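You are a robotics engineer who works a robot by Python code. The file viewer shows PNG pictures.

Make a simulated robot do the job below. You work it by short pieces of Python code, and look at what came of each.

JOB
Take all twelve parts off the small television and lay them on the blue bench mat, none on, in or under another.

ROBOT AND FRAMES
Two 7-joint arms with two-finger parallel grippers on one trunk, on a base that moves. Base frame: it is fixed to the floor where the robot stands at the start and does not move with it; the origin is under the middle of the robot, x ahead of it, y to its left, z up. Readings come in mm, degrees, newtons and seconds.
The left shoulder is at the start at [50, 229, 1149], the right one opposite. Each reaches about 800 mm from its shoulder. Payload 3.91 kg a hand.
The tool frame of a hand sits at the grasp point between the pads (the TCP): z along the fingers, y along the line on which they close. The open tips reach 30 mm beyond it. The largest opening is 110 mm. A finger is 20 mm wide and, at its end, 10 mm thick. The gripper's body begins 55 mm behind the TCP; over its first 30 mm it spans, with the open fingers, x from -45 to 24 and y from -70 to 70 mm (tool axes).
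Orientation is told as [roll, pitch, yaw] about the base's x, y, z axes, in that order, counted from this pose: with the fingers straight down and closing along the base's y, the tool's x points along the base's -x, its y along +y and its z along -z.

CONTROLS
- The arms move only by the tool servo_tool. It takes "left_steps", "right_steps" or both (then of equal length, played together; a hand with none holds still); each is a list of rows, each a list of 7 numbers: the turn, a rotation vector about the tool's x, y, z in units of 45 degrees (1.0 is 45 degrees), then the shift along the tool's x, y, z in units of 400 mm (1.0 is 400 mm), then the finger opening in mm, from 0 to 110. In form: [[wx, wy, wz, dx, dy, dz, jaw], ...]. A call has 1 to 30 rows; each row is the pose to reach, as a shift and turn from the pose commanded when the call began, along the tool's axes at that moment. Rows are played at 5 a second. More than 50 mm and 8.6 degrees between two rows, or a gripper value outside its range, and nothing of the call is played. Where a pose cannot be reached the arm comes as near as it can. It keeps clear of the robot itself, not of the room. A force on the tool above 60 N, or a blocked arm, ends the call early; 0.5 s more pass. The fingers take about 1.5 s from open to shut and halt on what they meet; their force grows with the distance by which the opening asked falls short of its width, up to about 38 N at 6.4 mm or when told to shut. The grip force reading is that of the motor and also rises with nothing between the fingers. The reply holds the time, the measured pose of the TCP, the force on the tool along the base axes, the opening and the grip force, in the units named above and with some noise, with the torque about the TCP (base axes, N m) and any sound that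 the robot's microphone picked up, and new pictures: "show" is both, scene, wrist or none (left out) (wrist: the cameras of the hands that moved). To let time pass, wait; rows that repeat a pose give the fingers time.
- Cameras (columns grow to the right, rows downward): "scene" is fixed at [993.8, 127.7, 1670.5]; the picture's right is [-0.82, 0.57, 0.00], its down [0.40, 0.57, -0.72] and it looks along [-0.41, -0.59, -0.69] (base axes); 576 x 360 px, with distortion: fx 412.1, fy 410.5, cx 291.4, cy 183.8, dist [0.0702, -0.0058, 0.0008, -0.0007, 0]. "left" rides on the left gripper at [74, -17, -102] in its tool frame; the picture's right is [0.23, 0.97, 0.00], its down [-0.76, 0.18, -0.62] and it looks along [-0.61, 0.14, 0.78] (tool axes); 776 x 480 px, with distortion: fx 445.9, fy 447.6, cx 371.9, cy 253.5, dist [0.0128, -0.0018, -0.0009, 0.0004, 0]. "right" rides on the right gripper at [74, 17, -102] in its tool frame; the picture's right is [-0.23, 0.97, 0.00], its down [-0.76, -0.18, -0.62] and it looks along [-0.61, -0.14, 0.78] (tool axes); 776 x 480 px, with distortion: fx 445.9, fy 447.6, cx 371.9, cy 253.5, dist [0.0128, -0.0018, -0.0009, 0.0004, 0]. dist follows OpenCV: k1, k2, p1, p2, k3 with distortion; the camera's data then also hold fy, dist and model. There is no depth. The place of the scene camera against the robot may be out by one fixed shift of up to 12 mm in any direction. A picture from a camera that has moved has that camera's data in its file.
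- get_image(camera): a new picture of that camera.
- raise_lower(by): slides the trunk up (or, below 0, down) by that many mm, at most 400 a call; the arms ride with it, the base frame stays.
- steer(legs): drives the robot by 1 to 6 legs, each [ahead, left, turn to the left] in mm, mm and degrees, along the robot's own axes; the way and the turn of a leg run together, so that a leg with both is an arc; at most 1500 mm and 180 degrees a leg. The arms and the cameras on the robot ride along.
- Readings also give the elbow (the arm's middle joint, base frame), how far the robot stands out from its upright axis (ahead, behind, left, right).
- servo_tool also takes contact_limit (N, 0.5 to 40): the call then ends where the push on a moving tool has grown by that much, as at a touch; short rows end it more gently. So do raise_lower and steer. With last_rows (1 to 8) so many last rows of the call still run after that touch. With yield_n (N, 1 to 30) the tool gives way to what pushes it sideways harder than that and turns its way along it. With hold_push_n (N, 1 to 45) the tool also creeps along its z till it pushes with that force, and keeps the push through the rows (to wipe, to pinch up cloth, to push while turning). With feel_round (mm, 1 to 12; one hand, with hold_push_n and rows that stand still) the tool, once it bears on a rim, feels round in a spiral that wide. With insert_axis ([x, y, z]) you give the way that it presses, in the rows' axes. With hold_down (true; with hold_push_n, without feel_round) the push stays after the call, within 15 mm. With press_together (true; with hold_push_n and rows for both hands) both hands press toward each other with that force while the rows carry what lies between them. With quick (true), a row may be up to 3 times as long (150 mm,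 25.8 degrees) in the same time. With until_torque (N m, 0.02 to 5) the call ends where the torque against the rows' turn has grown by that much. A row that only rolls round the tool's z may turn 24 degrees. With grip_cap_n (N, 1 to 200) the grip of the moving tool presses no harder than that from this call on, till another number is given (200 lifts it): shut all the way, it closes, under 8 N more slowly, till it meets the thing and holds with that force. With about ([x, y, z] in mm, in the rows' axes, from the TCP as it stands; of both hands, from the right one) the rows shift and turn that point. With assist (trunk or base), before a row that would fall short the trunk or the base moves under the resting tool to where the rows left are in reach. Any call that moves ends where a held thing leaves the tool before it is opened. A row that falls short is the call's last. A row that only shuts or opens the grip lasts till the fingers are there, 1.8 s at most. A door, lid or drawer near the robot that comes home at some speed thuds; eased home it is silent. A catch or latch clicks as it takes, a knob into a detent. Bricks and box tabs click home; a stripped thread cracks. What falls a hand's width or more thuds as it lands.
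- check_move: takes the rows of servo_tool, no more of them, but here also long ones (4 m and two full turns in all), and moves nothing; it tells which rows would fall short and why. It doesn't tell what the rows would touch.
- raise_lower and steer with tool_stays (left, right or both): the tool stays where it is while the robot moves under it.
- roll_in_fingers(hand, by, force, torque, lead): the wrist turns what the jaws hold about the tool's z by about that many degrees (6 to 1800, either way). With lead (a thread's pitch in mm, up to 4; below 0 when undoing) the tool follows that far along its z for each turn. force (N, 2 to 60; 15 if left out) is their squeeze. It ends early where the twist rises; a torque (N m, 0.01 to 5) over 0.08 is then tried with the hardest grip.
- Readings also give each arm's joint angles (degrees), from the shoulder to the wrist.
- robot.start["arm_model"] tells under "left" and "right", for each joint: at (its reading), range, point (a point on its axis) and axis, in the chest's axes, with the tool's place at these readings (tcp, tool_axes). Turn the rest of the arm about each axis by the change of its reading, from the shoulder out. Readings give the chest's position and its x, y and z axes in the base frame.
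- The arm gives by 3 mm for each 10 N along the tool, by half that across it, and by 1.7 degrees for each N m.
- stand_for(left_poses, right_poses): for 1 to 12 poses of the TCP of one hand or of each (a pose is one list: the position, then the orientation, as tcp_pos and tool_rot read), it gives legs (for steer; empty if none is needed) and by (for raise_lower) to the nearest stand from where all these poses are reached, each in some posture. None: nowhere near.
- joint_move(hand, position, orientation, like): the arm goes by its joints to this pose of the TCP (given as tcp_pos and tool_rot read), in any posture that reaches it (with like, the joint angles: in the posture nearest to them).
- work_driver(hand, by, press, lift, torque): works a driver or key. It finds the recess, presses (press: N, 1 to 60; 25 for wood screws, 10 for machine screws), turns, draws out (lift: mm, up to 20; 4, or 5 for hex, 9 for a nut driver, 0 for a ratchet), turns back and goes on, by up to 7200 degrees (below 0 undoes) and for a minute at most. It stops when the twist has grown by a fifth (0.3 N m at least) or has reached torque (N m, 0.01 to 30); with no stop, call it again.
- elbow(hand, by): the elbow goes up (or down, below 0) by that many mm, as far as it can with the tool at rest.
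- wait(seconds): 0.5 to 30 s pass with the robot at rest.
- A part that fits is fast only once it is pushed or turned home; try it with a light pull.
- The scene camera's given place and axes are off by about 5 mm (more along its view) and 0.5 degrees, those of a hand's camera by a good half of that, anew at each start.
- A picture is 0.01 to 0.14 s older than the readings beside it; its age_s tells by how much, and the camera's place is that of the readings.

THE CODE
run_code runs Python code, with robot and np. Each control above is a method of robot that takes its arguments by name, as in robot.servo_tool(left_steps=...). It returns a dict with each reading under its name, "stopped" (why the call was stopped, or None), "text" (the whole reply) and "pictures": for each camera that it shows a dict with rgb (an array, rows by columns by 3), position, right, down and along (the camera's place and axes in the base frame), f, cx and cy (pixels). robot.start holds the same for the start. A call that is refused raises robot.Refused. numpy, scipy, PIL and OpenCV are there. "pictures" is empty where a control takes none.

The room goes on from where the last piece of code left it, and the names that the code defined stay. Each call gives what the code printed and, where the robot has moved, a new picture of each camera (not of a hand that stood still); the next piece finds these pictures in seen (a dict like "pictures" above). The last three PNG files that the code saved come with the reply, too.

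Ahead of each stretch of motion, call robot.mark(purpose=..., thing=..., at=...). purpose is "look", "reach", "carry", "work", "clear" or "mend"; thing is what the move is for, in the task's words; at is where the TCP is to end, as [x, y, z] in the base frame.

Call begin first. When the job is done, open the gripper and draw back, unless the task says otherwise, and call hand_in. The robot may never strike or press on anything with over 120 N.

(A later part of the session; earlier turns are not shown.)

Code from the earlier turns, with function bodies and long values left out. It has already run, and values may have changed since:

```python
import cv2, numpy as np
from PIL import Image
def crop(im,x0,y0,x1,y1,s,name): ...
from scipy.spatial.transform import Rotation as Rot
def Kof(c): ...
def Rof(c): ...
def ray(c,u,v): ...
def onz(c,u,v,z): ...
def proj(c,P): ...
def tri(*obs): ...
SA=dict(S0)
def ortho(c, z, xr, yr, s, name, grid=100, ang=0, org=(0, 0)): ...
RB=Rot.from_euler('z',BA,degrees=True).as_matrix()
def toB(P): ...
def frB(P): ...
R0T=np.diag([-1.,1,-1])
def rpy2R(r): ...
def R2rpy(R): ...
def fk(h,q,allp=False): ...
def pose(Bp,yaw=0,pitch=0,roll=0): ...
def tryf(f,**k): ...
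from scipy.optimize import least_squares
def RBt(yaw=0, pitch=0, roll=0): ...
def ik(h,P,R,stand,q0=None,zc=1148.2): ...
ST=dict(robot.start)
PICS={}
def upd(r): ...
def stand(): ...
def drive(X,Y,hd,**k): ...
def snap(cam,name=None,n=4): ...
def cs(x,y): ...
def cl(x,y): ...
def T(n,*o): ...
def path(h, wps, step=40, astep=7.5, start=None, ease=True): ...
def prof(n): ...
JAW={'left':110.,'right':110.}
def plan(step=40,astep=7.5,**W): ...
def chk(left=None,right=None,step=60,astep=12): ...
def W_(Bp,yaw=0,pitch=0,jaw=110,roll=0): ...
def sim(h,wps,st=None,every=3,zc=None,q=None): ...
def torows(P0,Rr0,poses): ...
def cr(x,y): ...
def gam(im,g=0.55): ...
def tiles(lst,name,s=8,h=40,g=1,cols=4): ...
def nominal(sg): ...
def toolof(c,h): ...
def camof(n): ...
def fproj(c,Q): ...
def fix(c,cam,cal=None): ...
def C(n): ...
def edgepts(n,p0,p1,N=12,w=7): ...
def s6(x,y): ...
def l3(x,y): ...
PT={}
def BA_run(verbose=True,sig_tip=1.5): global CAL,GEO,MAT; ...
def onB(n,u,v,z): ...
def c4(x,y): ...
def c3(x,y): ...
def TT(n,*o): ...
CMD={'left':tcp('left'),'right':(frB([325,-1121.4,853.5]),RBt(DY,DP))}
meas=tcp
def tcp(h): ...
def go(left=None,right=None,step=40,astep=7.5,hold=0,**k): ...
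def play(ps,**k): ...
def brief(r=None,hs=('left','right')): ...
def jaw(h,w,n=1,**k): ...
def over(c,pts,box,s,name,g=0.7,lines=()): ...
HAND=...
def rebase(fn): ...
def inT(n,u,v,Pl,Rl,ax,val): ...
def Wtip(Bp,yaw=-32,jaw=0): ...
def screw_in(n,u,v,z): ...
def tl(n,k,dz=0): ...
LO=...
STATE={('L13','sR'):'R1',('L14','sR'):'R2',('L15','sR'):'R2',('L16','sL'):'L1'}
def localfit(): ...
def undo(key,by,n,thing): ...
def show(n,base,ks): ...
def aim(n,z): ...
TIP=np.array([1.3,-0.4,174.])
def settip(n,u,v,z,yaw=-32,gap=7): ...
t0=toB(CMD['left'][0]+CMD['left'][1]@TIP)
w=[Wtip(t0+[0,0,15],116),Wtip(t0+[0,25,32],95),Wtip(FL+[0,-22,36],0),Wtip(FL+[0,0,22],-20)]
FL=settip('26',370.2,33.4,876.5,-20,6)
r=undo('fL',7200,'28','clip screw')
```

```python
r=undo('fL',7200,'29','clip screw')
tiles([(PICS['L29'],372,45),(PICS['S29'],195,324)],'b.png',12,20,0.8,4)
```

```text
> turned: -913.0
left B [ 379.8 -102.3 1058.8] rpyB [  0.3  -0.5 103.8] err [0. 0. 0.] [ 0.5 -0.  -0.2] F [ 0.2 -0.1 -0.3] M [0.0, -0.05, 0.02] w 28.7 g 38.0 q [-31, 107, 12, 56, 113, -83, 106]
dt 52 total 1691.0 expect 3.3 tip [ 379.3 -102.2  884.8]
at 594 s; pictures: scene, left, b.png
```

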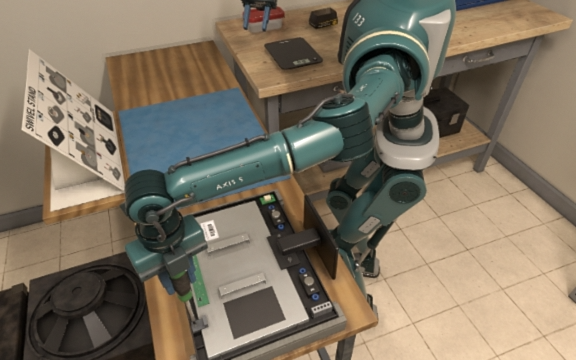

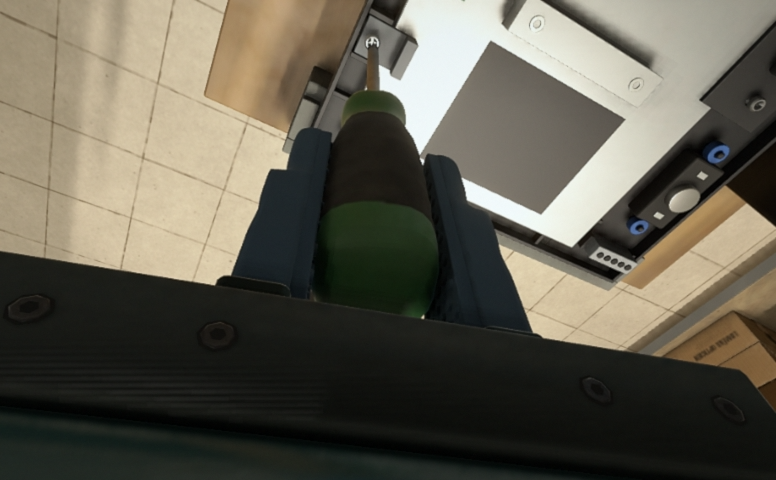

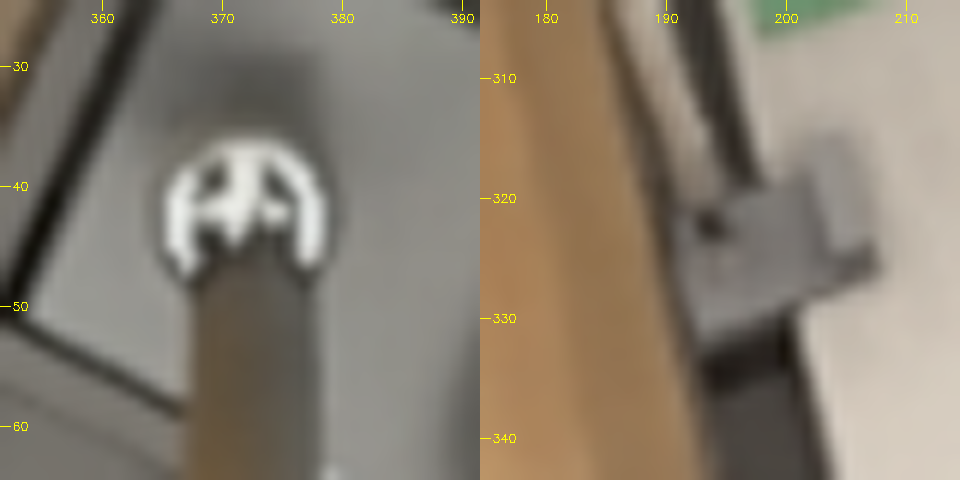

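```python
r=undo('fL',760,'30','clip screw')
tiles([(PICS['L30'],372,45),(PICS['S30'],195,324)],'b.png',12,20,0.8,4)
```

```text
STOPPED it comes no further out
  > turned: -365.0
  > stopped: it comes no further out
left B [ 378.7 -102.2 1058.2] rpyB [ 0.1 -0.6 95.8] err [0. 0. 0.] [ 2.1 -1.7 -0.4] F [ 0.1 -0.2 -1.2] M [0.01, 0.02, -0.01] w 28.7 g 37.6 q [-30, 106, 13, 57, 111, -83, 99]
dt 20 total 2056.0 expect 4.0 tip [ 378.8 -101.5  884.2]
at 615 s; pictures: scene, left, b.png
```

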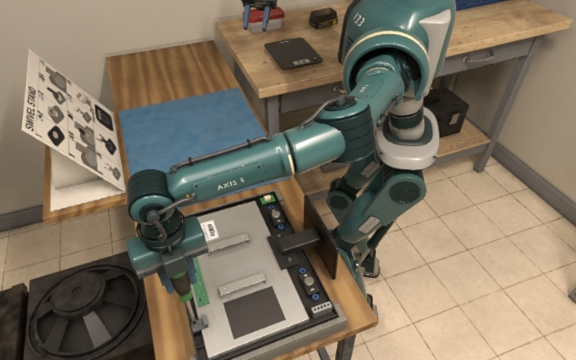

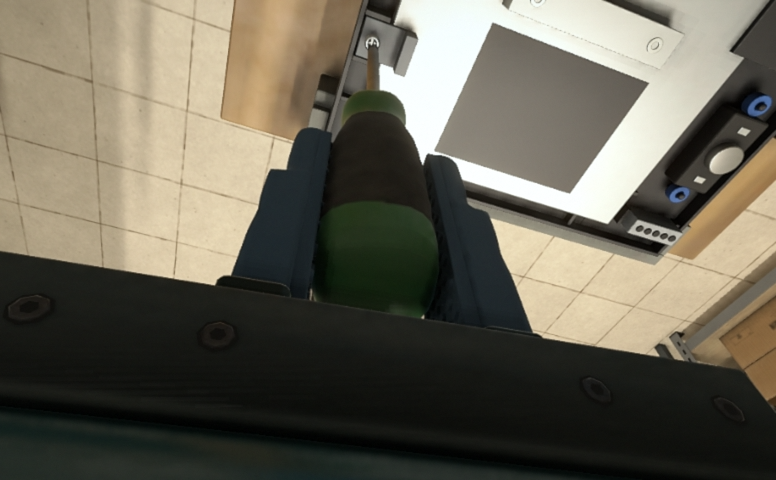

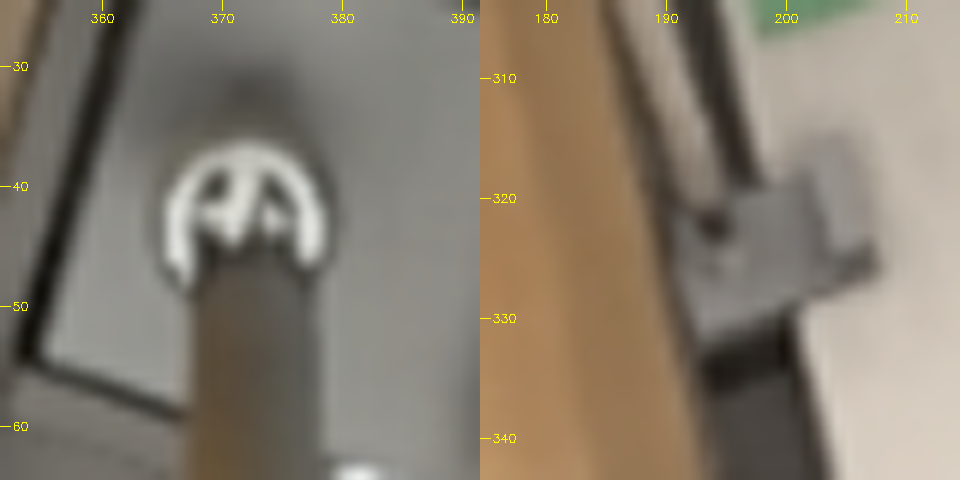

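```python
PT['fscrewR']=np.array([380.7,-325,876.5]);PT['fscrewL']=np.array([380.7,-104.5,876.5])
tiles([tl('L23','screwR'),tl('L23','plateFR'),tl('L23','plateNR'),tl('L28','screwR'),tl('L28','screwL'),tl('L28','plateFL'),tl('L28','plateNL'),tl('L29','screwL'),tl('L29','plateFL'),tl('L26','fscrewR'),tl('L14','fscrewR'),tl('L24','fscrewL')],'a.png',12,14,0.6,4)
s=snap('scene','S30',30)
tiles([(SA,279,236),(s,279,236),(SA,290,258),(s,290,258)],'b.png',24,7,0.7,4)
```

```text
at 615 s; pictures: a.png, b.png
```

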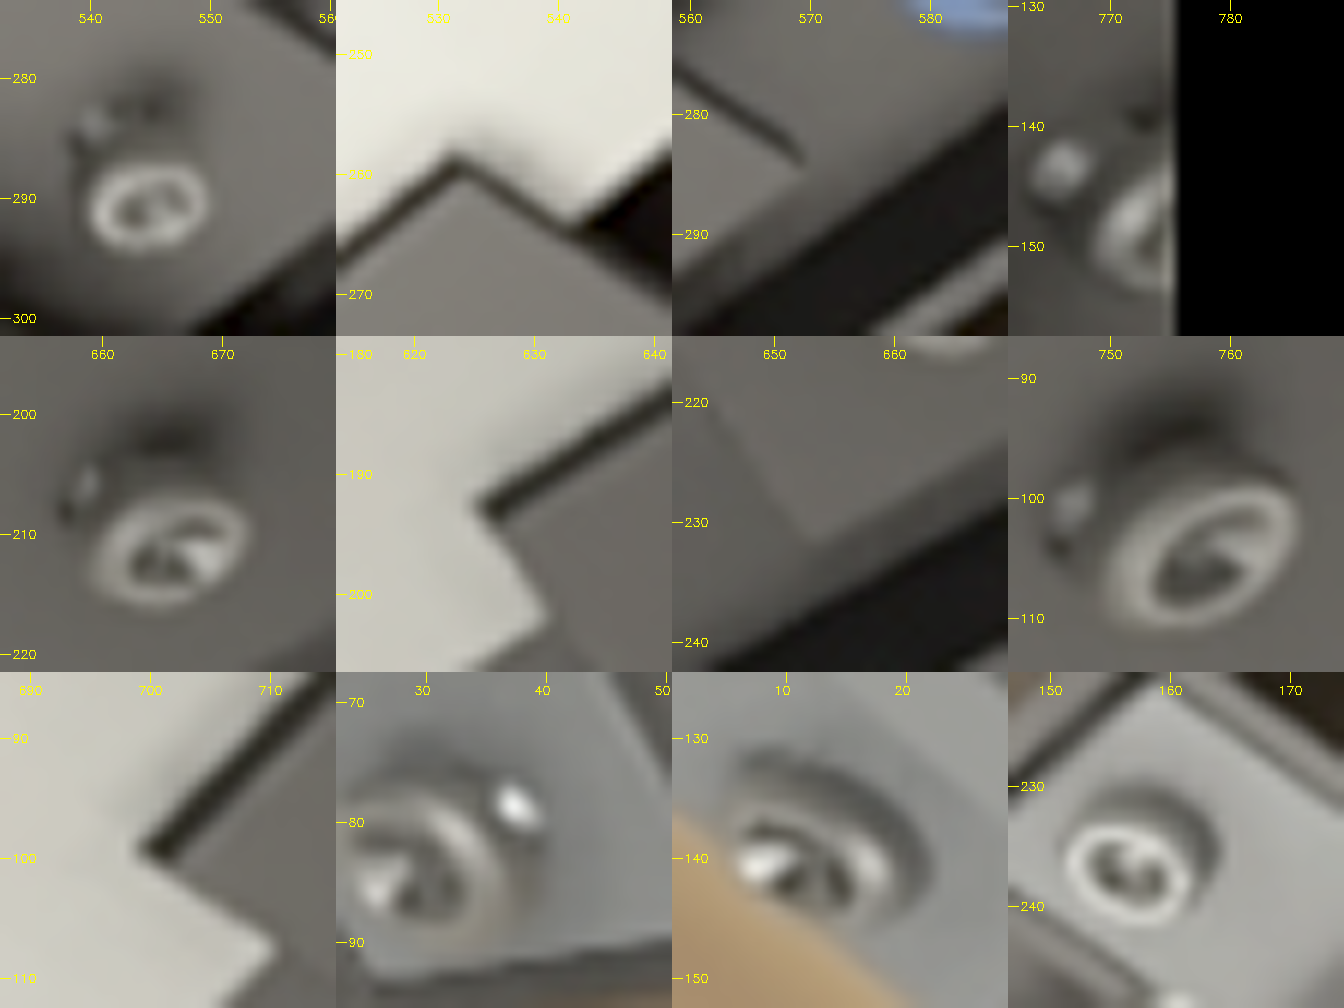

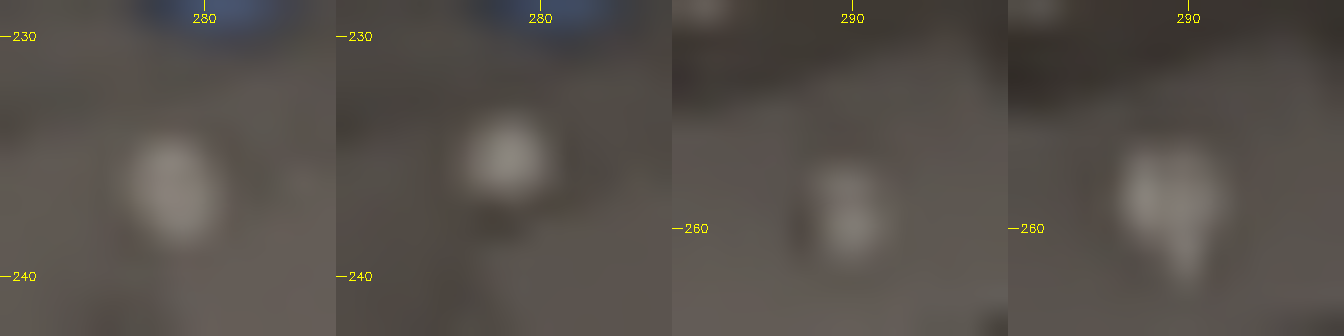

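```python
LO['L23']=dict(FR=(531.7,260.2),NR=(569.3,284.8),sR=(544.8,290.7));STATE['L23','sR']='R3'
LO['L28']=dict(FL=(626,194.5),NL=(653,232),sL=(665.7,211.2));STATE['L28','sL']='L4'
LO['L29']=dict(FL=(701,100.8),sL=(757.7,104.7));STATE['L29','sL']='L4'
localfit()
# right clip screw against its clip's far corners, before (L21) and after (L26)
for z in(872,873):
    c21=onB('L21',359.6,50.8,z),onB('L21',392.8,38.8,z);s21=onB('L21',373,35.2,z+4.3);print(c21,s21)
    c26=onB('L26',25.7,93.3,z);print(c26,[(dz,onB('L26',28.3,84.3,z+4.3+dz)-c26-(s21-c21[0])) for dz in(0,2,3,4,5)])
tiles([(PICS['L26'],35,75),(PICS['L24'],165,240),(PICS['L25'],385,50),(PICS['L30'],388,45)],'a.png',8,40,0.7,2)
```

```text
[150.85, -214.66, 0.02, 23.83, 49.94, -4.06, 36.13, 4.27] cost 32.7
{'L1': (np.float64(2.42), np.float64(0.92)), 'L2': (np.float64(2.9), np.float64(0.91)), 'L3': (np.float64(0.01), np.float64(0.93)), 'L4': (np.float64(2.99), np.float64(0.38)), 'R1': (np.float64(2.06), np.float64(0.91)), 'R2': (np.float64(3.44), np.float64(0.46)), 'R3': (np.float64(3.71), np.float64(0.49))}
{'L1': array([ 0.4, -0.5, -0.4]), 'L2': array([-0.4,  0.2, -0.6]), 'L11': array([-0.2, -1. ,  0.1]), 'L12': array([-0.5, -1. , -0.7]), 'L13': array([ 0.7,  0.8, -0.3]), 'L14': array([ 0.1, -0.1, -0. ]), 'L15': array([-0.9, -1.2,  1.1]), 'L16': array([0.2, 0.3, 0.5]), 'L17': array([1.1, 0.4, 0.4]), 'L18': array([-0.8, -0.7, -0.1]), 'L23': array([ 1.1,  1.7, -0.5]), 'L28': array([-0.2,  0.8,  0.5]), 'L29': array([-0.4,  0.4,  0.5])}
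(array([ 386.8, -336.3,  872. ]), array([ 387. , -314.2,  872. ])) [ 380.  -325.   876.3]
[ 387.7 -340.2  872. ] [(0, array([ 0.6, -2.6,  0. ])), (2, array([ 0.1, -1. ,  2. ])), (3, array([-0.1, -0.2,  3. ])), (4, array([-0.3,  0.6,  4. ])), (5, array([-0.5,  1.4,  5. ]))]
(array([ 386.6, -336.2,  873. ]), array([ 386.7, -314.1,  873. ])) [ 379.8 -324.9  877.3]
[ 387.5 -339.4  873. ] [(0, array([ 0.6, -2.6,  0. ])), (2, array([ 0.1, -1. ,  2. ])), (3, array([-0.1, -0.2,  3. ])), (4, array([-0.3,  0.6,  4. ])), (5, array([-0.5,  1.4,  5. ]))]
at 615 s; pictures: a.png
```

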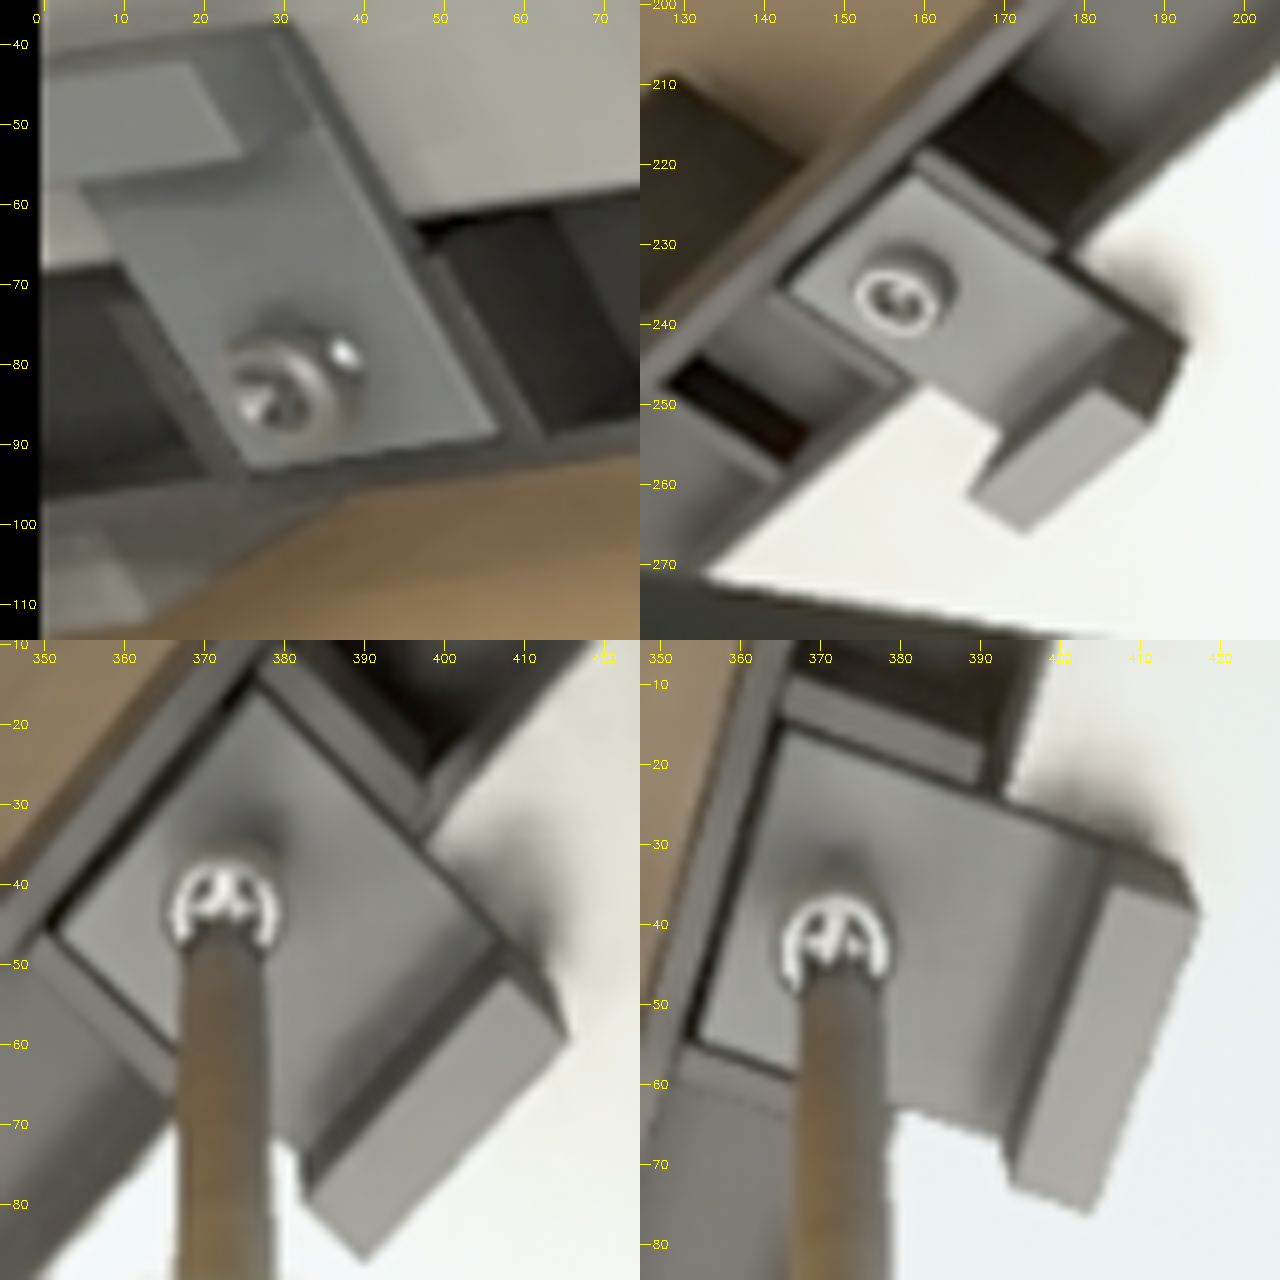

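```python
Pr0,Rr0=HAND['right'];Pl0,Rl0=HAND['left']
relP,relR=Rr0.T@(Pl0-Pr0),Rr0.T@Rl0
Pr,Rr=meas('right');CMD['right']=(Pr,Rr)
# measured relation at the first hand-over
m1,m2=toolof(PICS['R7'],'right'),toolof(PICS['L7'],'left');relP,relR=m1[1].T@(m2[0]-m1[0]),m1[1].T@m2[1];print(relP)
PrH=Pr+Rr[:,2]*65;PlH,RlH=PrH+Rr@relP,Rr@relR;print(toB(PlH))
t0=toB(CMD['left'][0]+CMD['left'][1]@TIP)
w=[Wtip(t0+[0,0,18],92),Wtip(t0+[-25,-40,42],70),W_([250,-430,1095],-10,0,0,-8),(PlH-RlH[:,2]*60+Rr[:,2]*45,RB@Rot.from_euler('xyz',[-55,0,-32],degrees=True).as_matrix()@R0T,0),(PlH,RlH,0)]
r=chk(left=w);sim('left',w,every=3)
```

```text
[51.8 -0.4 48.5]
[  31.2 -831.6 1081.5]
18 left hand would fall short: row 16, 17, 18 (row 16: joint 1, 2 at its end (1 is at the shoulder); short by 45.0 mm and 6.0 degrees; another posture of the arm reaches the last pose; with assist the robot looks for a place from which the rows are in reach)
3 [ 357.9 -133.5 1096.1] [-13 103   9  68 103 -91  86] 0.0 [  61.  -89. 1276.]
6 [ 330.  -206.8 1099. ] [ -5 100   9  84 101 -93  79] 0.0 [  54.  -80. 1263.]
9 [ 301.3 -286.8 1097.5] [-12 104  14  96 106 -87  71] 0.0 [  60.  -90. 1282.]
12 [ 272.7 -366.7 1096.1] [-23 112  22 104 113 -78  60] 0.0 [  78. -119. 1315.]
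15 [ 238.6 -451.7 1094.1] [-34 121  32 107 120 -69  50] 0.0 [ 101. -160. 1339.]
18 [ 183.6 -556.2 1089.7] [-45 127  42 111 131 -54  49] 0.0 [ 126. -203. 1339.]
21 [ 128.6 -660.7 1085.3] [-60 136  55 109 139 -39  43] 0.0 [ 156. -265. 1318.]
23 [  91.9 -730.3 1082.3] [-64 145  56 106 156 -28  27] 9.3 [ 163. -314. 1315.]
24 [  72.9 -764.8 1081.3] [-64 145  56 109 162 -23  21] 39.4 [ 163. -314. 1315.]
25 [  52.  -798.2 1081.4] [-64 145  58 112 162 -18  22] 69.6 [ 163. -314. 1316.]
26 [  31.2 -831.6 1081.5] [-64 145  60 115 162 -14  24] 101.5 [ 163. -315. 1316.]
at 615 s; pictures: scene
```

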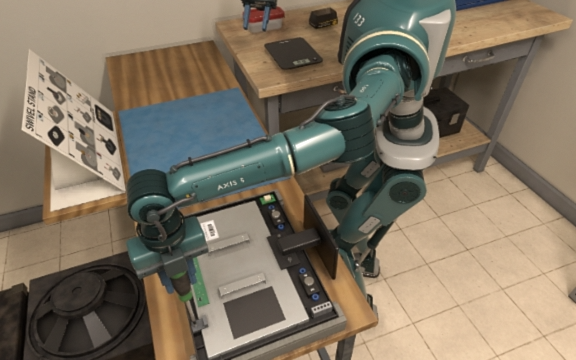

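```python
def chestT():
    X,Y,hd=stand();return frB([X,Y,ST['chest position'][2]]),RB@Rot.from_euler('z',hd,degrees=True).as_matrix()
def jpath(h,q0,q1,n=10,tip=TIP):
    c,Rc=chestT()
    for f in np.linspace(0,1,n+1):
        q=np.array(q0)*(1-f)+np.array(q1)*f;P,R,pts=fk(h,q,True)
        print(round(f,2),'tcp',toB(c+Rc@P).round(),'tip',toB(c+Rc@(P+R@tip)).round(),'elbow',toB(c+Rc@pts[3]).round())
wl=[Wtip(t0+[0,0,18],94),Wtip(t0+[-15,-20,65],85)]
q0=sim('left',wl,every=9)
pre=(PlH-RlH[:,2]*40,RlH)
q1,e,el=ik('left',*pre,stand(),[68,15,-66,100,86,-62,62],ST['chest position'][2]);print(q1,e,el)
jpath('left',q0,q1);print('right tcp',toB(Pr),toB(Pr+Rr[:,2]*30))
```

```text
2 [ 363.5 -120.2 1123.2] [-15 107  10  62 107 -93  93] 0.0 [  64.  -97. 1293.]
[ 61.3  22.4 -57.2  98.8  93.5 -56.1  60.2] 0.0 [ 148.2 -377.5 1078.4]
0.0 tcp [ 363. -120. 1123.] tip [ 364. -122.  949.] elbow [  64.  -97. 1293.]
0.1 tcp [ 354. -124. 1064.] tip [ 353. -145.  892.] elbow [  55.  -79. 1252.]
0.2 tcp [ 347. -156. 1007.] tip [ 344. -197.  838.] elbow [  52.  -73. 1207.]
0.3 tcp [ 342. -213.  959.] tip [ 336. -276.  796.] elbow [  55.  -80. 1162.]
0.4 tcp [ 335. -292.  926.] tip [ 326. -375.  773.] elbow [  65.  -99. 1121.]
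0.5 tcp [ 323. -387.  914.] tip [ 307. -488.  773.] elbow [  79. -130. 1087.]
0.6 tcp [ 301. -488.  924.] tip [ 276. -605.  797.] elbow [  96. -169. 1062.]
0.7 tcp [ 264. -588.  953.] tip [ 228. -716.  841.] elbow [ 114. -216. 1049.]
0.8 tcp [ 210. -678.  998.] tip [ 160. -813.  899.] elbow [ 130. -269. 1047.]
0.9 tcp [ 138. -751. 1050.] tip [  72. -887.  963.] elbow [ 142. -323. 1057.]
1.0 tcp [  50. -801. 1100.] tip [ -33. -932. 1021.] elbow [ 148. -378. 1078.]
right tcp [ -33.3 -934.3 1110.6] [ -20.7 -914.3 1092.1]
at 615 s; pictures: none, as the robot has not moved
```

```python
def dip(q0,q1):
    c,Rc=chestT();z=[];
    for f in np.linspace(0,1,15):
        P,R=fk('left',np.array(q0)*(1-f)+np.array(q1)*f);z.append((c+Rc@(P+R@TIP))[2])
    return round(min(z)),round(max(z))
for Bp,yaw in [([330,-210,1120],50),([300,-290,1120],30),([260,-380,1120],10),([220,-470,1120],0)]:
    for like in ([50,80,-45,90,95,-90,70],[70,75,-62,95,90,-95,70],[90,70,-80,95,88,-95,70]):
        q1,e,el=ik('left',frB(Bp),RBt(yaw),stand(),like,ST['chest position'][2]);print(Bp,q1.round(),e,el.round(),dip(q0,q1))
```

```text
[330, -210, 1120] [  62.   83.  -40.   83.   84. -112.   79.] 0.0 [  76.  -92. 1200.] (923, 949)
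[330, -210, 1120] [  77.   85.  -57.   83.   86. -110.   79.] 0.0 [  73.  -90. 1210.] (919, 949)
[330, -210, 1120] [  95.   85.  -76.   83.   88. -108.   79.] 0.0 [  71.  -88. 1218.] (912, 949)
[300, -290, 1120] [  66.   79.  -44.   95.   87. -113.   75.] 0.0 [  92. -107. 1194.] (912, 949)
[300, -290, 1120] [  78.   81.  -58.   95.   90. -110.   75.] 0.0 [  88. -104. 1206.] (910, 949)
[300, -290, 1120] [  95.   82.  -77.   95.   92. -107.   75.] 0.0 [  85. -101. 1219.] (905, 949)
[260, -380, 1120] [  75.   71.  -54.  105.   91. -113.   74.] 0.0 [ 121. -141. 1192.] (894, 949)
[260, -380, 1120] [  80.   72.  -59.  105.   92. -111.   74.] 0.0 [ 119. -138. 1200.] (894, 949)
[260, -380, 1120] [  95.   74.  -77.  105.   96. -106.   73.] 0.0 [ 114. -132. 1223.] (891, 949)
[220, -470, 1120] [  81.   59.  -60.  108.   93. -113.   81.] 0.0 [ 155. -201. 1192.] (870, 949)
[220, -470, 1120] [  83.   59.  -62.  108.   93. -112.   81.] 0.0 [ 155. -199. 1198.] (870, 949)
[220, -470, 1120] [  96.   62.  -78.  108.   98. -105.   80.] 0.0 [ 150. -189. 1230.] (870, 949)
at 615 s; pictures: none, as the robot has not moved
```

```python
robot.mark(purpose='carry',thing='screwdriver',at=PlH.tolist())
go(left=wl,step=30)
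def jmove(h,P,R,like):
    r=upd(robot.joint_move(hand=h,position=[float(x) for x in P],orientation=[float(x) for x in R2rpy(R)],like=like));CMD[h]=(np.array(P),R);brief(r,(h,));return r
r=jmove('left',frB([330,-210,1118]),RBt(50),[80,85,-60,83,86,-110,79])
w=[W_([240,-450,1100],0,0,0,-12),(PlH-RlH[:,2]*70+Rr[:,2]*35,RB@Rot.from_euler('xyz',[-55,0,-30],degrees=True).as_matrix()@R0T,0),(PlH,RlH,0)]
r=chk(left=w)
if 'short' not in r['text']:
    go(left=w,step=42)
    a=snap('left','L31');b=snap('right','R31')
    m1,m2=toolof(b,'right'),toolof(a,'left');print(m1[1].T@(m2[0]-m1[0])-relP,np.degrees(Rot.from_matrix((m1[1].T@m2[1])@relR.T).as_rotvec()))
    Image.fromarray(np.hstack([PICS['R10']['rgb'][:330,200:560],b['rgb'][:330,200:560]])).save('a.png')
```

```text
left B [ 364.  -119.9 1123.1] rpyB [ 0.2 -0.1 85.1] err [ 0.5  0.3 -0. ] [ 2.  -0.2 -0.2] F [-0.1 -0.1 -0.8] M [0.01, -0.02, 0.03] w 28.7 g 38.3 q [-17, 107, 12, 61, 107, -93, 93]
left B [ 330.3 -210.7 1119.3] rpyB [-0.3 -0.2 50.3] err [ 0.3 -0.7  1.3] [-0.  -0.1  1.5] F [ 0.7 -0.9 -0.4] M [0.03, 0.02, 0.0] w 28.7 g 38.5 q [65, 85, -45, 84, 85, -109, 80]
13 every row is in reach
left B [  31.3 -830.1 1081. ] rpyB [-62.8  -0.1 -31.7] err [ 0.2  1.5 -0.5] [ 0.  -0.2  0.5] F [ 0.   0.  -1.5] M [0.02, -0.01, 0.01] w 28.7 g 37.9 q [55, 14, -53, 95, 84, -59, 60]
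[ 0.5 -0.6 66.2] [ 0.2  0.  -0.2]
at 624 s; pictures: scene, left, a.png
```

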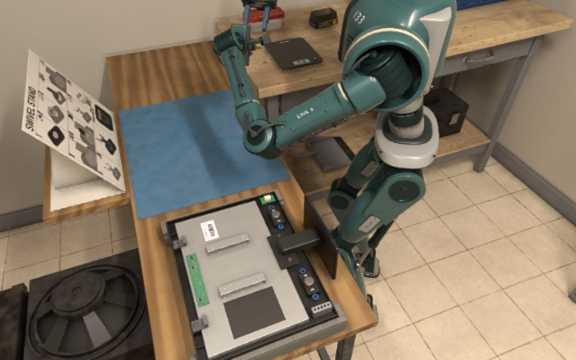

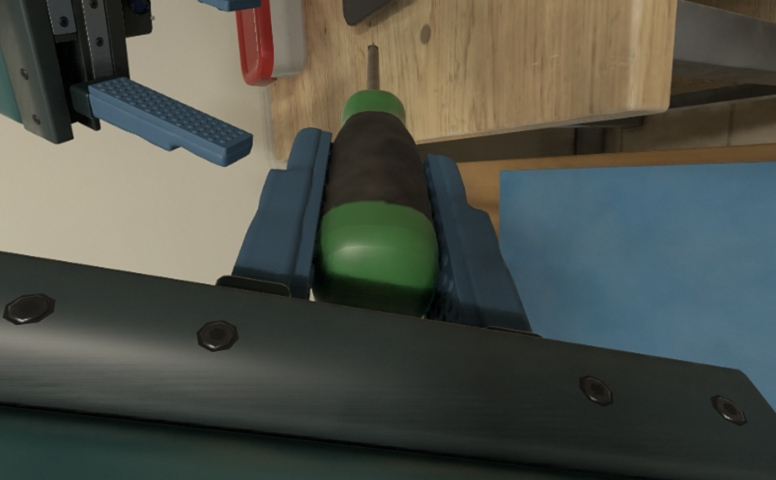

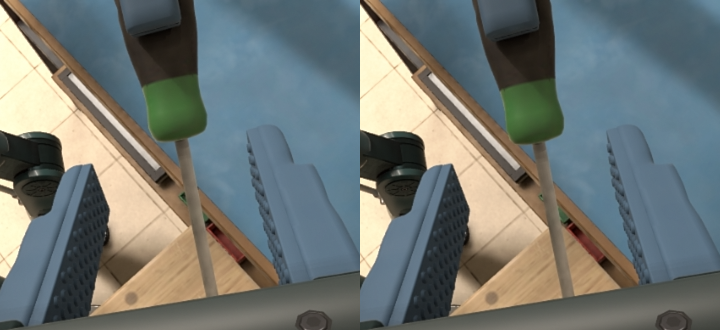

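```python
robot.mark(purpose='reach',thing='screwdriver',at=PrH.tolist())
go(right=[(PrH+Rr@[0.5,-0.6,0.5],Rr,44)],step=24)
jaw('right',0);b=snap('right','R32')
Image.fromarray(np.hstack([PICS['R6']['rgb'][:330,200:560],b['rgb'][:330,200:560]])).save('a.png')
assert 23<ST['right_grip_width']<30
robot.mark(purpose='clear',thing='screwdriver',at=(PlH-RlH[:,2]*80).tolist())
jaw('left',48)
def Wf(Bp,yaw,jaw,pitch=0,roll=0):
    R=RBt(yaw,pitch,roll);return (frB(Bp)-R[:,2]*30,R,jaw)   # Bp: middle of the fingertips
w=[(PlH-RlH[:,2]*85,RlH,48),W_([220,-560,1060],-20,0,30,-25),Wf([360,-345,950],0,20),Wf([380.7,-325,908],0,20)]
Pr,Rr=CMD['right'];wr=[(Pr,Rr,0)]
chk(left=w)
```

```text
right B [  -5.4 -890.3 1070.9] rpyB [  -0.7   52.  -122.9] err [ 0.8 -0.3  0.3] [ 1.3  1.  -0.7] F [-0.4 -0.2  0.3] M [0.03, 0.02, 0.01] w 44.6 g 0.1 q [56, 59, -51, 101, -62, 72, -57]
right B [  -5.7 -890.6 1070.9] rpyB [  -0.7   52.  -122.9] err [ 0.5 -0.6  0.3] [ 1.   0.7 -0.7] F [-1.   0.1  0.3] M [0.03, -0.01, 0.01] w 26.2 g 37.7 q [56, 59, -51, 101, -62, 72, -57]
left B [  33.2 -830.8 1081.4] rpyB [-62.8  -0.1 -31.7] err [ 2.1  0.8 -0.1] [ 0.7 -0.5 -1. ] F [ 0.4 -0.5 -0.1] M [0.05, -0.03, 0.0] w 47.9 g 0.1 q [55, 14, -53, 94, 84, -60, 60]
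13 every row is in reach
at 627 s; pictures: scene, right, left, a.png
```

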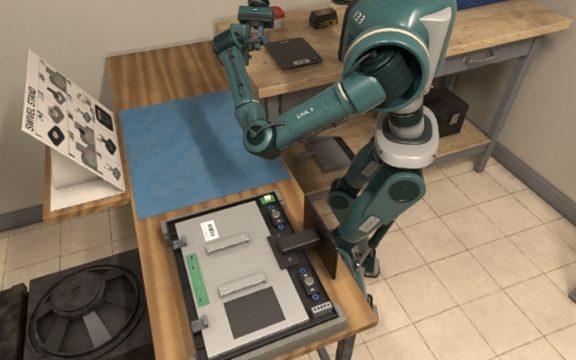

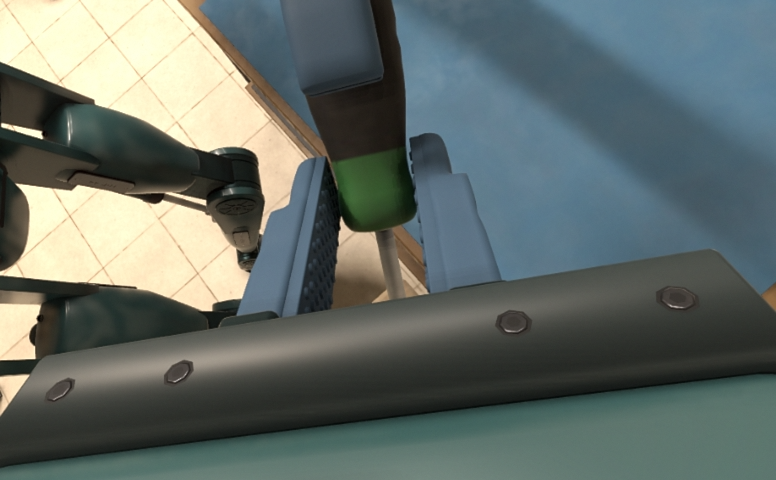

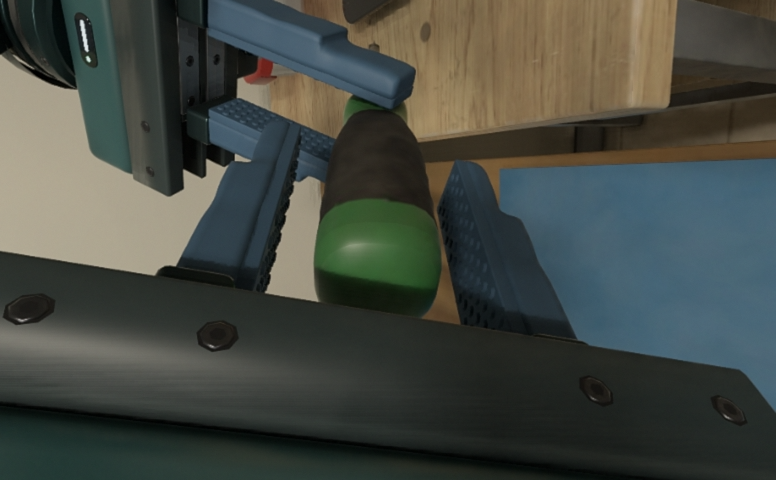

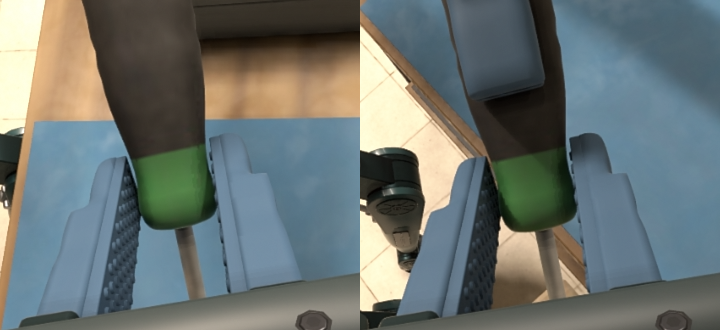

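```python
ps,n=plan(36,7.5,left=w)
park=(frB([-105,-1030,1115]),Rot.from_euler('z',-12,degrees=True).as_matrix()@Rr,0)
at,L=path('right',[park]);fs=np.r_[np.zeros(4),prof(10)[0],np.ones(n-14)]
ps['right']=[at(f) for f in fs]
r=robot.check_move(**{h+'_steps':torows(*CMD[h],ps[h]) for h in ps});print(n,r['text'])
if 'short' not in r['text']:
    robot.mark(purpose='reach',thing='clip screw',at=Wf([380.7,-325,874],0,0)[0].tolist())
    play(ps)
    a=snap('left','L33',6);P,R=toolof(a,'left')
    over(C('L33'),[frB([380.7,-325,879.7]),P+R@[0,0,30]]+[P+R@[x,y,30] for x in(-10,10) for y in(-10,10)],(290,50,460,220),6,'a.png')
```

```text
20 every row is in reach
left B [ 381.1 -323.8  938.5] rpyB [ 0.1 -0.3 -0. ] err [0.4 1.2 0.5] [-0.2 -0.3 -1.2] F [-0.1 -0.3  0.6] M [-0.01, 0.01, 0.01] w 20.6 g 0.0 q [55, 64, -55, 72, 75, -88, 36]
right B [ -104.6 -1029.6  1113.6] rpyB [  -0.4   52.1 -134.5] err [ 0.4  0.4 -1.4] [ 1.2 -0.2 -1.4] F [-0.1 -0.5  0.2] M [0.03, 0.05, 0.0] w 26.2 g 38.3 q [51, 78, -42, 91, -49, 80, -69]
at 631 s; pictures: scene, right, left, a.png
```

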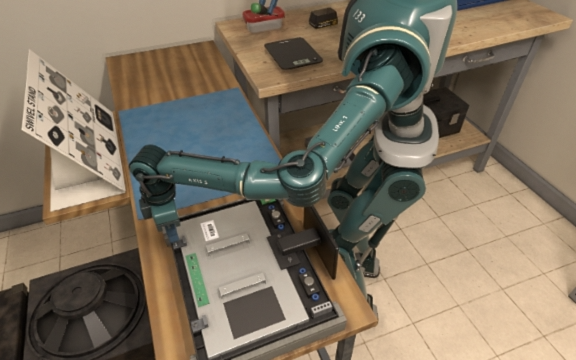

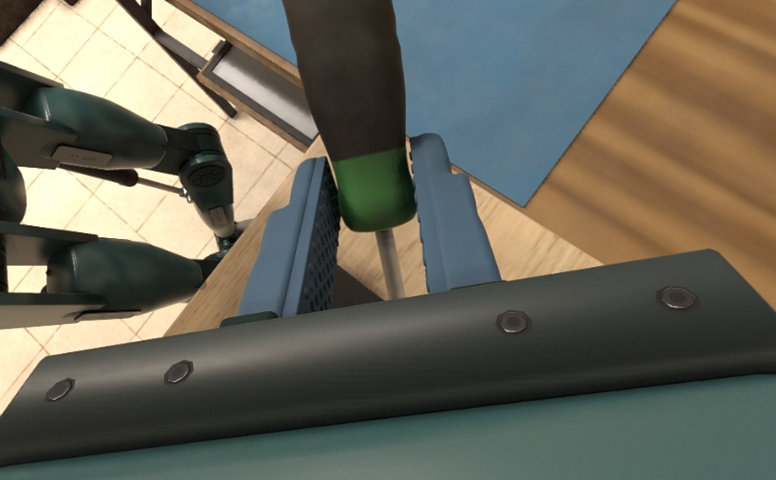

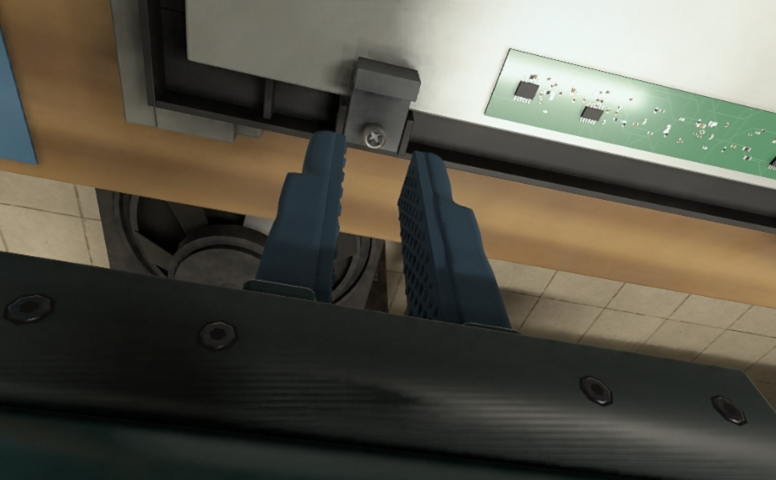

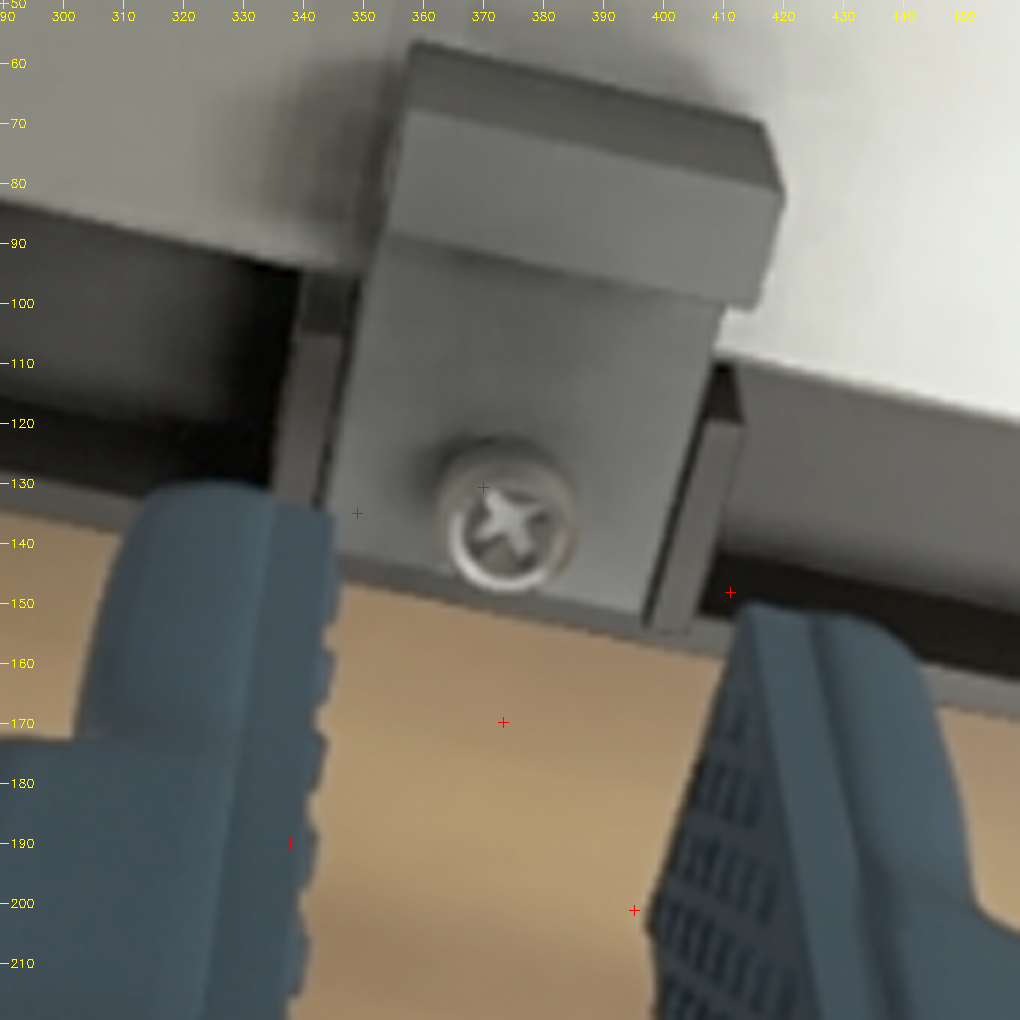

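```python
def multi(obs,sig=0.7,pri=None):
    # points seen in several hand pictures; each picture may be shifted a little
    ks=list(obs);ns=sorted({o[0] for v in obs.values() for o in v});CC={n:C(n) for n in ns}
    x0=np.r_[np.concatenate([toB(tri(*[(CC[n],u,v) for n,u,v in obs[k]])[0]) for k in ks]),np.zeros(3*len(ns))]
    def res(x):
        D=dict(zip(ns,x[3*len(ks):].reshape(-1,3)));o=[x[3*len(ks):]/sig]
        for i,k in enumerate(ks):
            for n,u,v in obs[k]: o.append((proj(CC[n],frB(x[3*i:3*i+3]+D[n]))-[u,v])/0.5)
        return np.concatenate(o)
    s=least_squares(res,x0,loss='soft_l1');sd=np.sqrt(np.diag(np.linalg.pinv(s.jac.T@s.jac)))
    out={k:s.x[3*i:3*i+3] for i,k in enumerate(ks)};D=dict(zip(ns,s.x[3*len(ks):].reshape(-1,3)))
    for i,k in enumerate(ks): print(k,out[k],sd[3*i:3*i+3])
    print('cost',round(s.cost,1),D);return out,D
o,D=multi(dict(tNR=[('L33',357.5,67.5),('L25',415.7,59.5)],tNL=[('L33',420.3,81.5),('L25',390,87.3),('L26',18.5,42.3)],tFR=[('L33',353.3,88.3),('L25',408,51.5)],tFL=[('L33',415.3,101.2),('L25',382.5,79),('L26',25.3,54)],
 bL=[('L33',396.5,154),('L25',351.3,45.7),('L26',56.7,88.5),('L21',392.8,38.8)],bR=[('L25',376.5,15.3),('L26',25.7,93.3),('L21',359.6,50.8)],pan=[('L33',188,59),('L21',268.5,55)],
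 head=[('L33',374,138.3),('L26',28.3,84.3),('L25',372.4,43.4)]))
print(onB('L33',374,138.3,o['head'][2]))
```

```text
tNR [ 356.2 -335.2  887.8] [0.7 0.5 1.4]
tNL [ 356.2 -313.9  887. ] [0.6 0.5 1.2]
tFR [ 362.7 -335.2  888.5] [0.7 0.5 1.3]
tFL [ 362.8 -313.9  887.1] [0.7 0.5 1.2]
bL [ 387.  -313.7  878.3] [0.7 0.5 1.3]
bR [ 386.8 -335.4  878.2] [0.7 0.6 1.3]
pan [ 371.7 -393.6  870.7] [1.1 1.1 3. ]
head [ 379.8 -324.3  885.2] [0.7 0.5 1.2]
cost 11.7 {'L21': array([-1.3, -0.1, -0.6]), 'L25': array([ 2.1, -0.5, -0. ]), 'L26': array([-0.5,  0. , -0.2]), 'L33': array([0.4, 0.6, 1.8])}
[ 380.9 -323.5  885.2]
at 631 s; pictures: none, as the robot has not moved
```

```python
def tipB(h='left',m=True):
    P,R=meas(h) if m else CMD[h];return toB(P+R@[0,0,30])
def line(h,dB,n,jaw_=None):
    P,R=CMD[h];j=JAW[h] if jaw_ is None else jaw_
    return {h:[(P+RB@np.array(dB,float)*(i+1)/n,R,j) for i in range(n)]}
go(left=[Wf([381,-324.7,886],0,15)],step=12)
r=play(line('left',[0,0,-15],10),contact_limit=3);print('tips',tipB())
a=snap('left','L34',6);over(C('L34'),[],(290,90,460,240),6,'a.png')
```

```text
left B [ 380.6 -324.5  916.5] rpyB [-0.  -0.1 -0.1] err [-0.4  0.2  0.5] [ 0.3 -0.7 -1.6] F [ 0.5  0.  -0.4] M [-0.01, 0.02, 0.0] w 14.7 g 0.0 q [53, 62, -55, 70, 74, -86, 35]
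STOPPED stopped in row 10 (left hand): the force on the tool changed by as much as was asked; the commanded pose now lies on the row's line, as far along as the tool got
  > stopped in row 10 (left hand): the force on the tool changed by as much as was asked; the commanded pose now lies on the row's line, as far along as the tool got
left B [ 379.4 -325.2  905.2] rpyB [ 0.1 -0.2 -0.1] err [0. 0. 0.] [ 0.6 -0.4  0.4] F [ 0.  -0.2  0.3] M [0.02, 0.0, 0.0] w 14.7 g 0.1 q [52, 62, -55, 70, 74, -84, 35]
tips [ 379.5 -325.2  875.2]
at 635 s; pictures: scene, left, a.png
```

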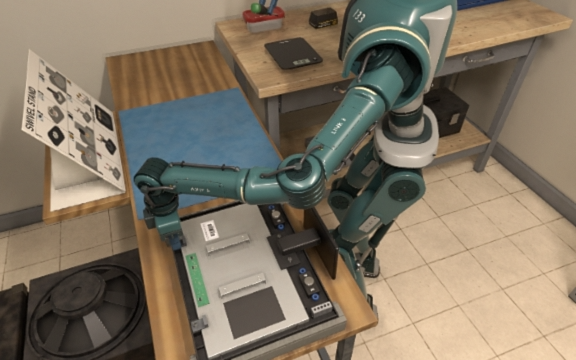

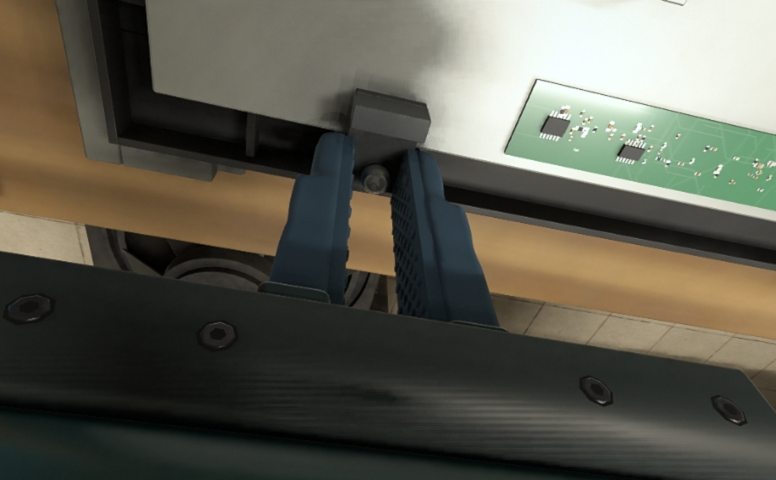

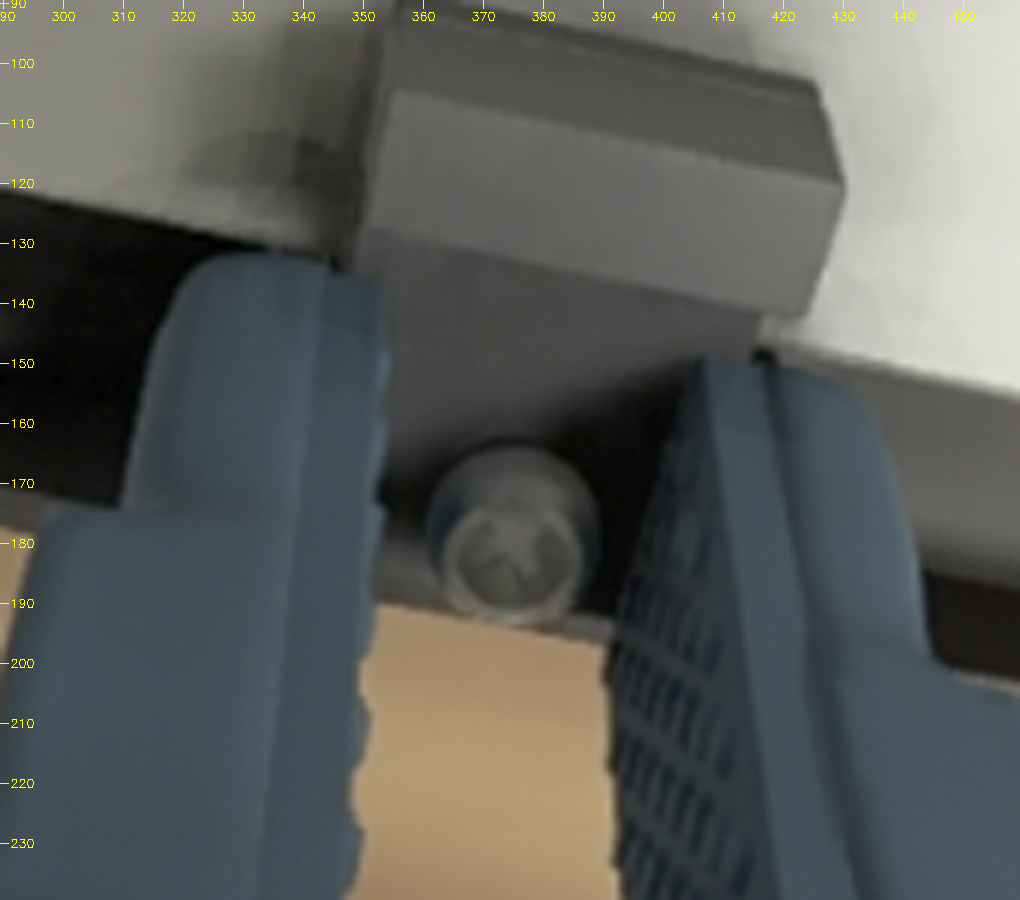

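```python
robot.mark(purpose='reach',thing='clip screw',at=CMD['left'][0].tolist())
play(line('left',[0,0.3,0.6],1,0),grip_cap_n=12)
if ST['left_grip_width']>4:
    robot.mark(purpose='carry',thing='clip screw',at=Wf([135,-545,830],0,0)[0].tolist())
    r=play(line('left',[0,0,16],5),contact_limit=6)
a=snap('left','L35',6);over(C('L35'),[],(290,70,460,220),6,'a.png')
```

```text
left B [ 380.2 -323.3  905.3] rpyB [ 0.  -0.1 -0.1] err [ 0.7  1.6 -0.6] [ 2.2  0.3 -0.6] F [-0.1 -0.6  0.7] M [-0.04, -0.02, -0.01] w 7.6 g 24.6 q [52, 62, -55, 70, 74, -84, 35]
left B [ 380.  -324.2  922.5] rpyB [ 0.1 -0.1 -0. ] err [0.6 0.7 0.7] [1.2 0.8 0.1] F [-1.  -0.   0.2] M [-0.02, 0.01, 0.04] w 7.6 g 23.9 q [53, 63, -55, 71, 74, -87, 35]
at 637 s; pictures: scene, left, a.png
```

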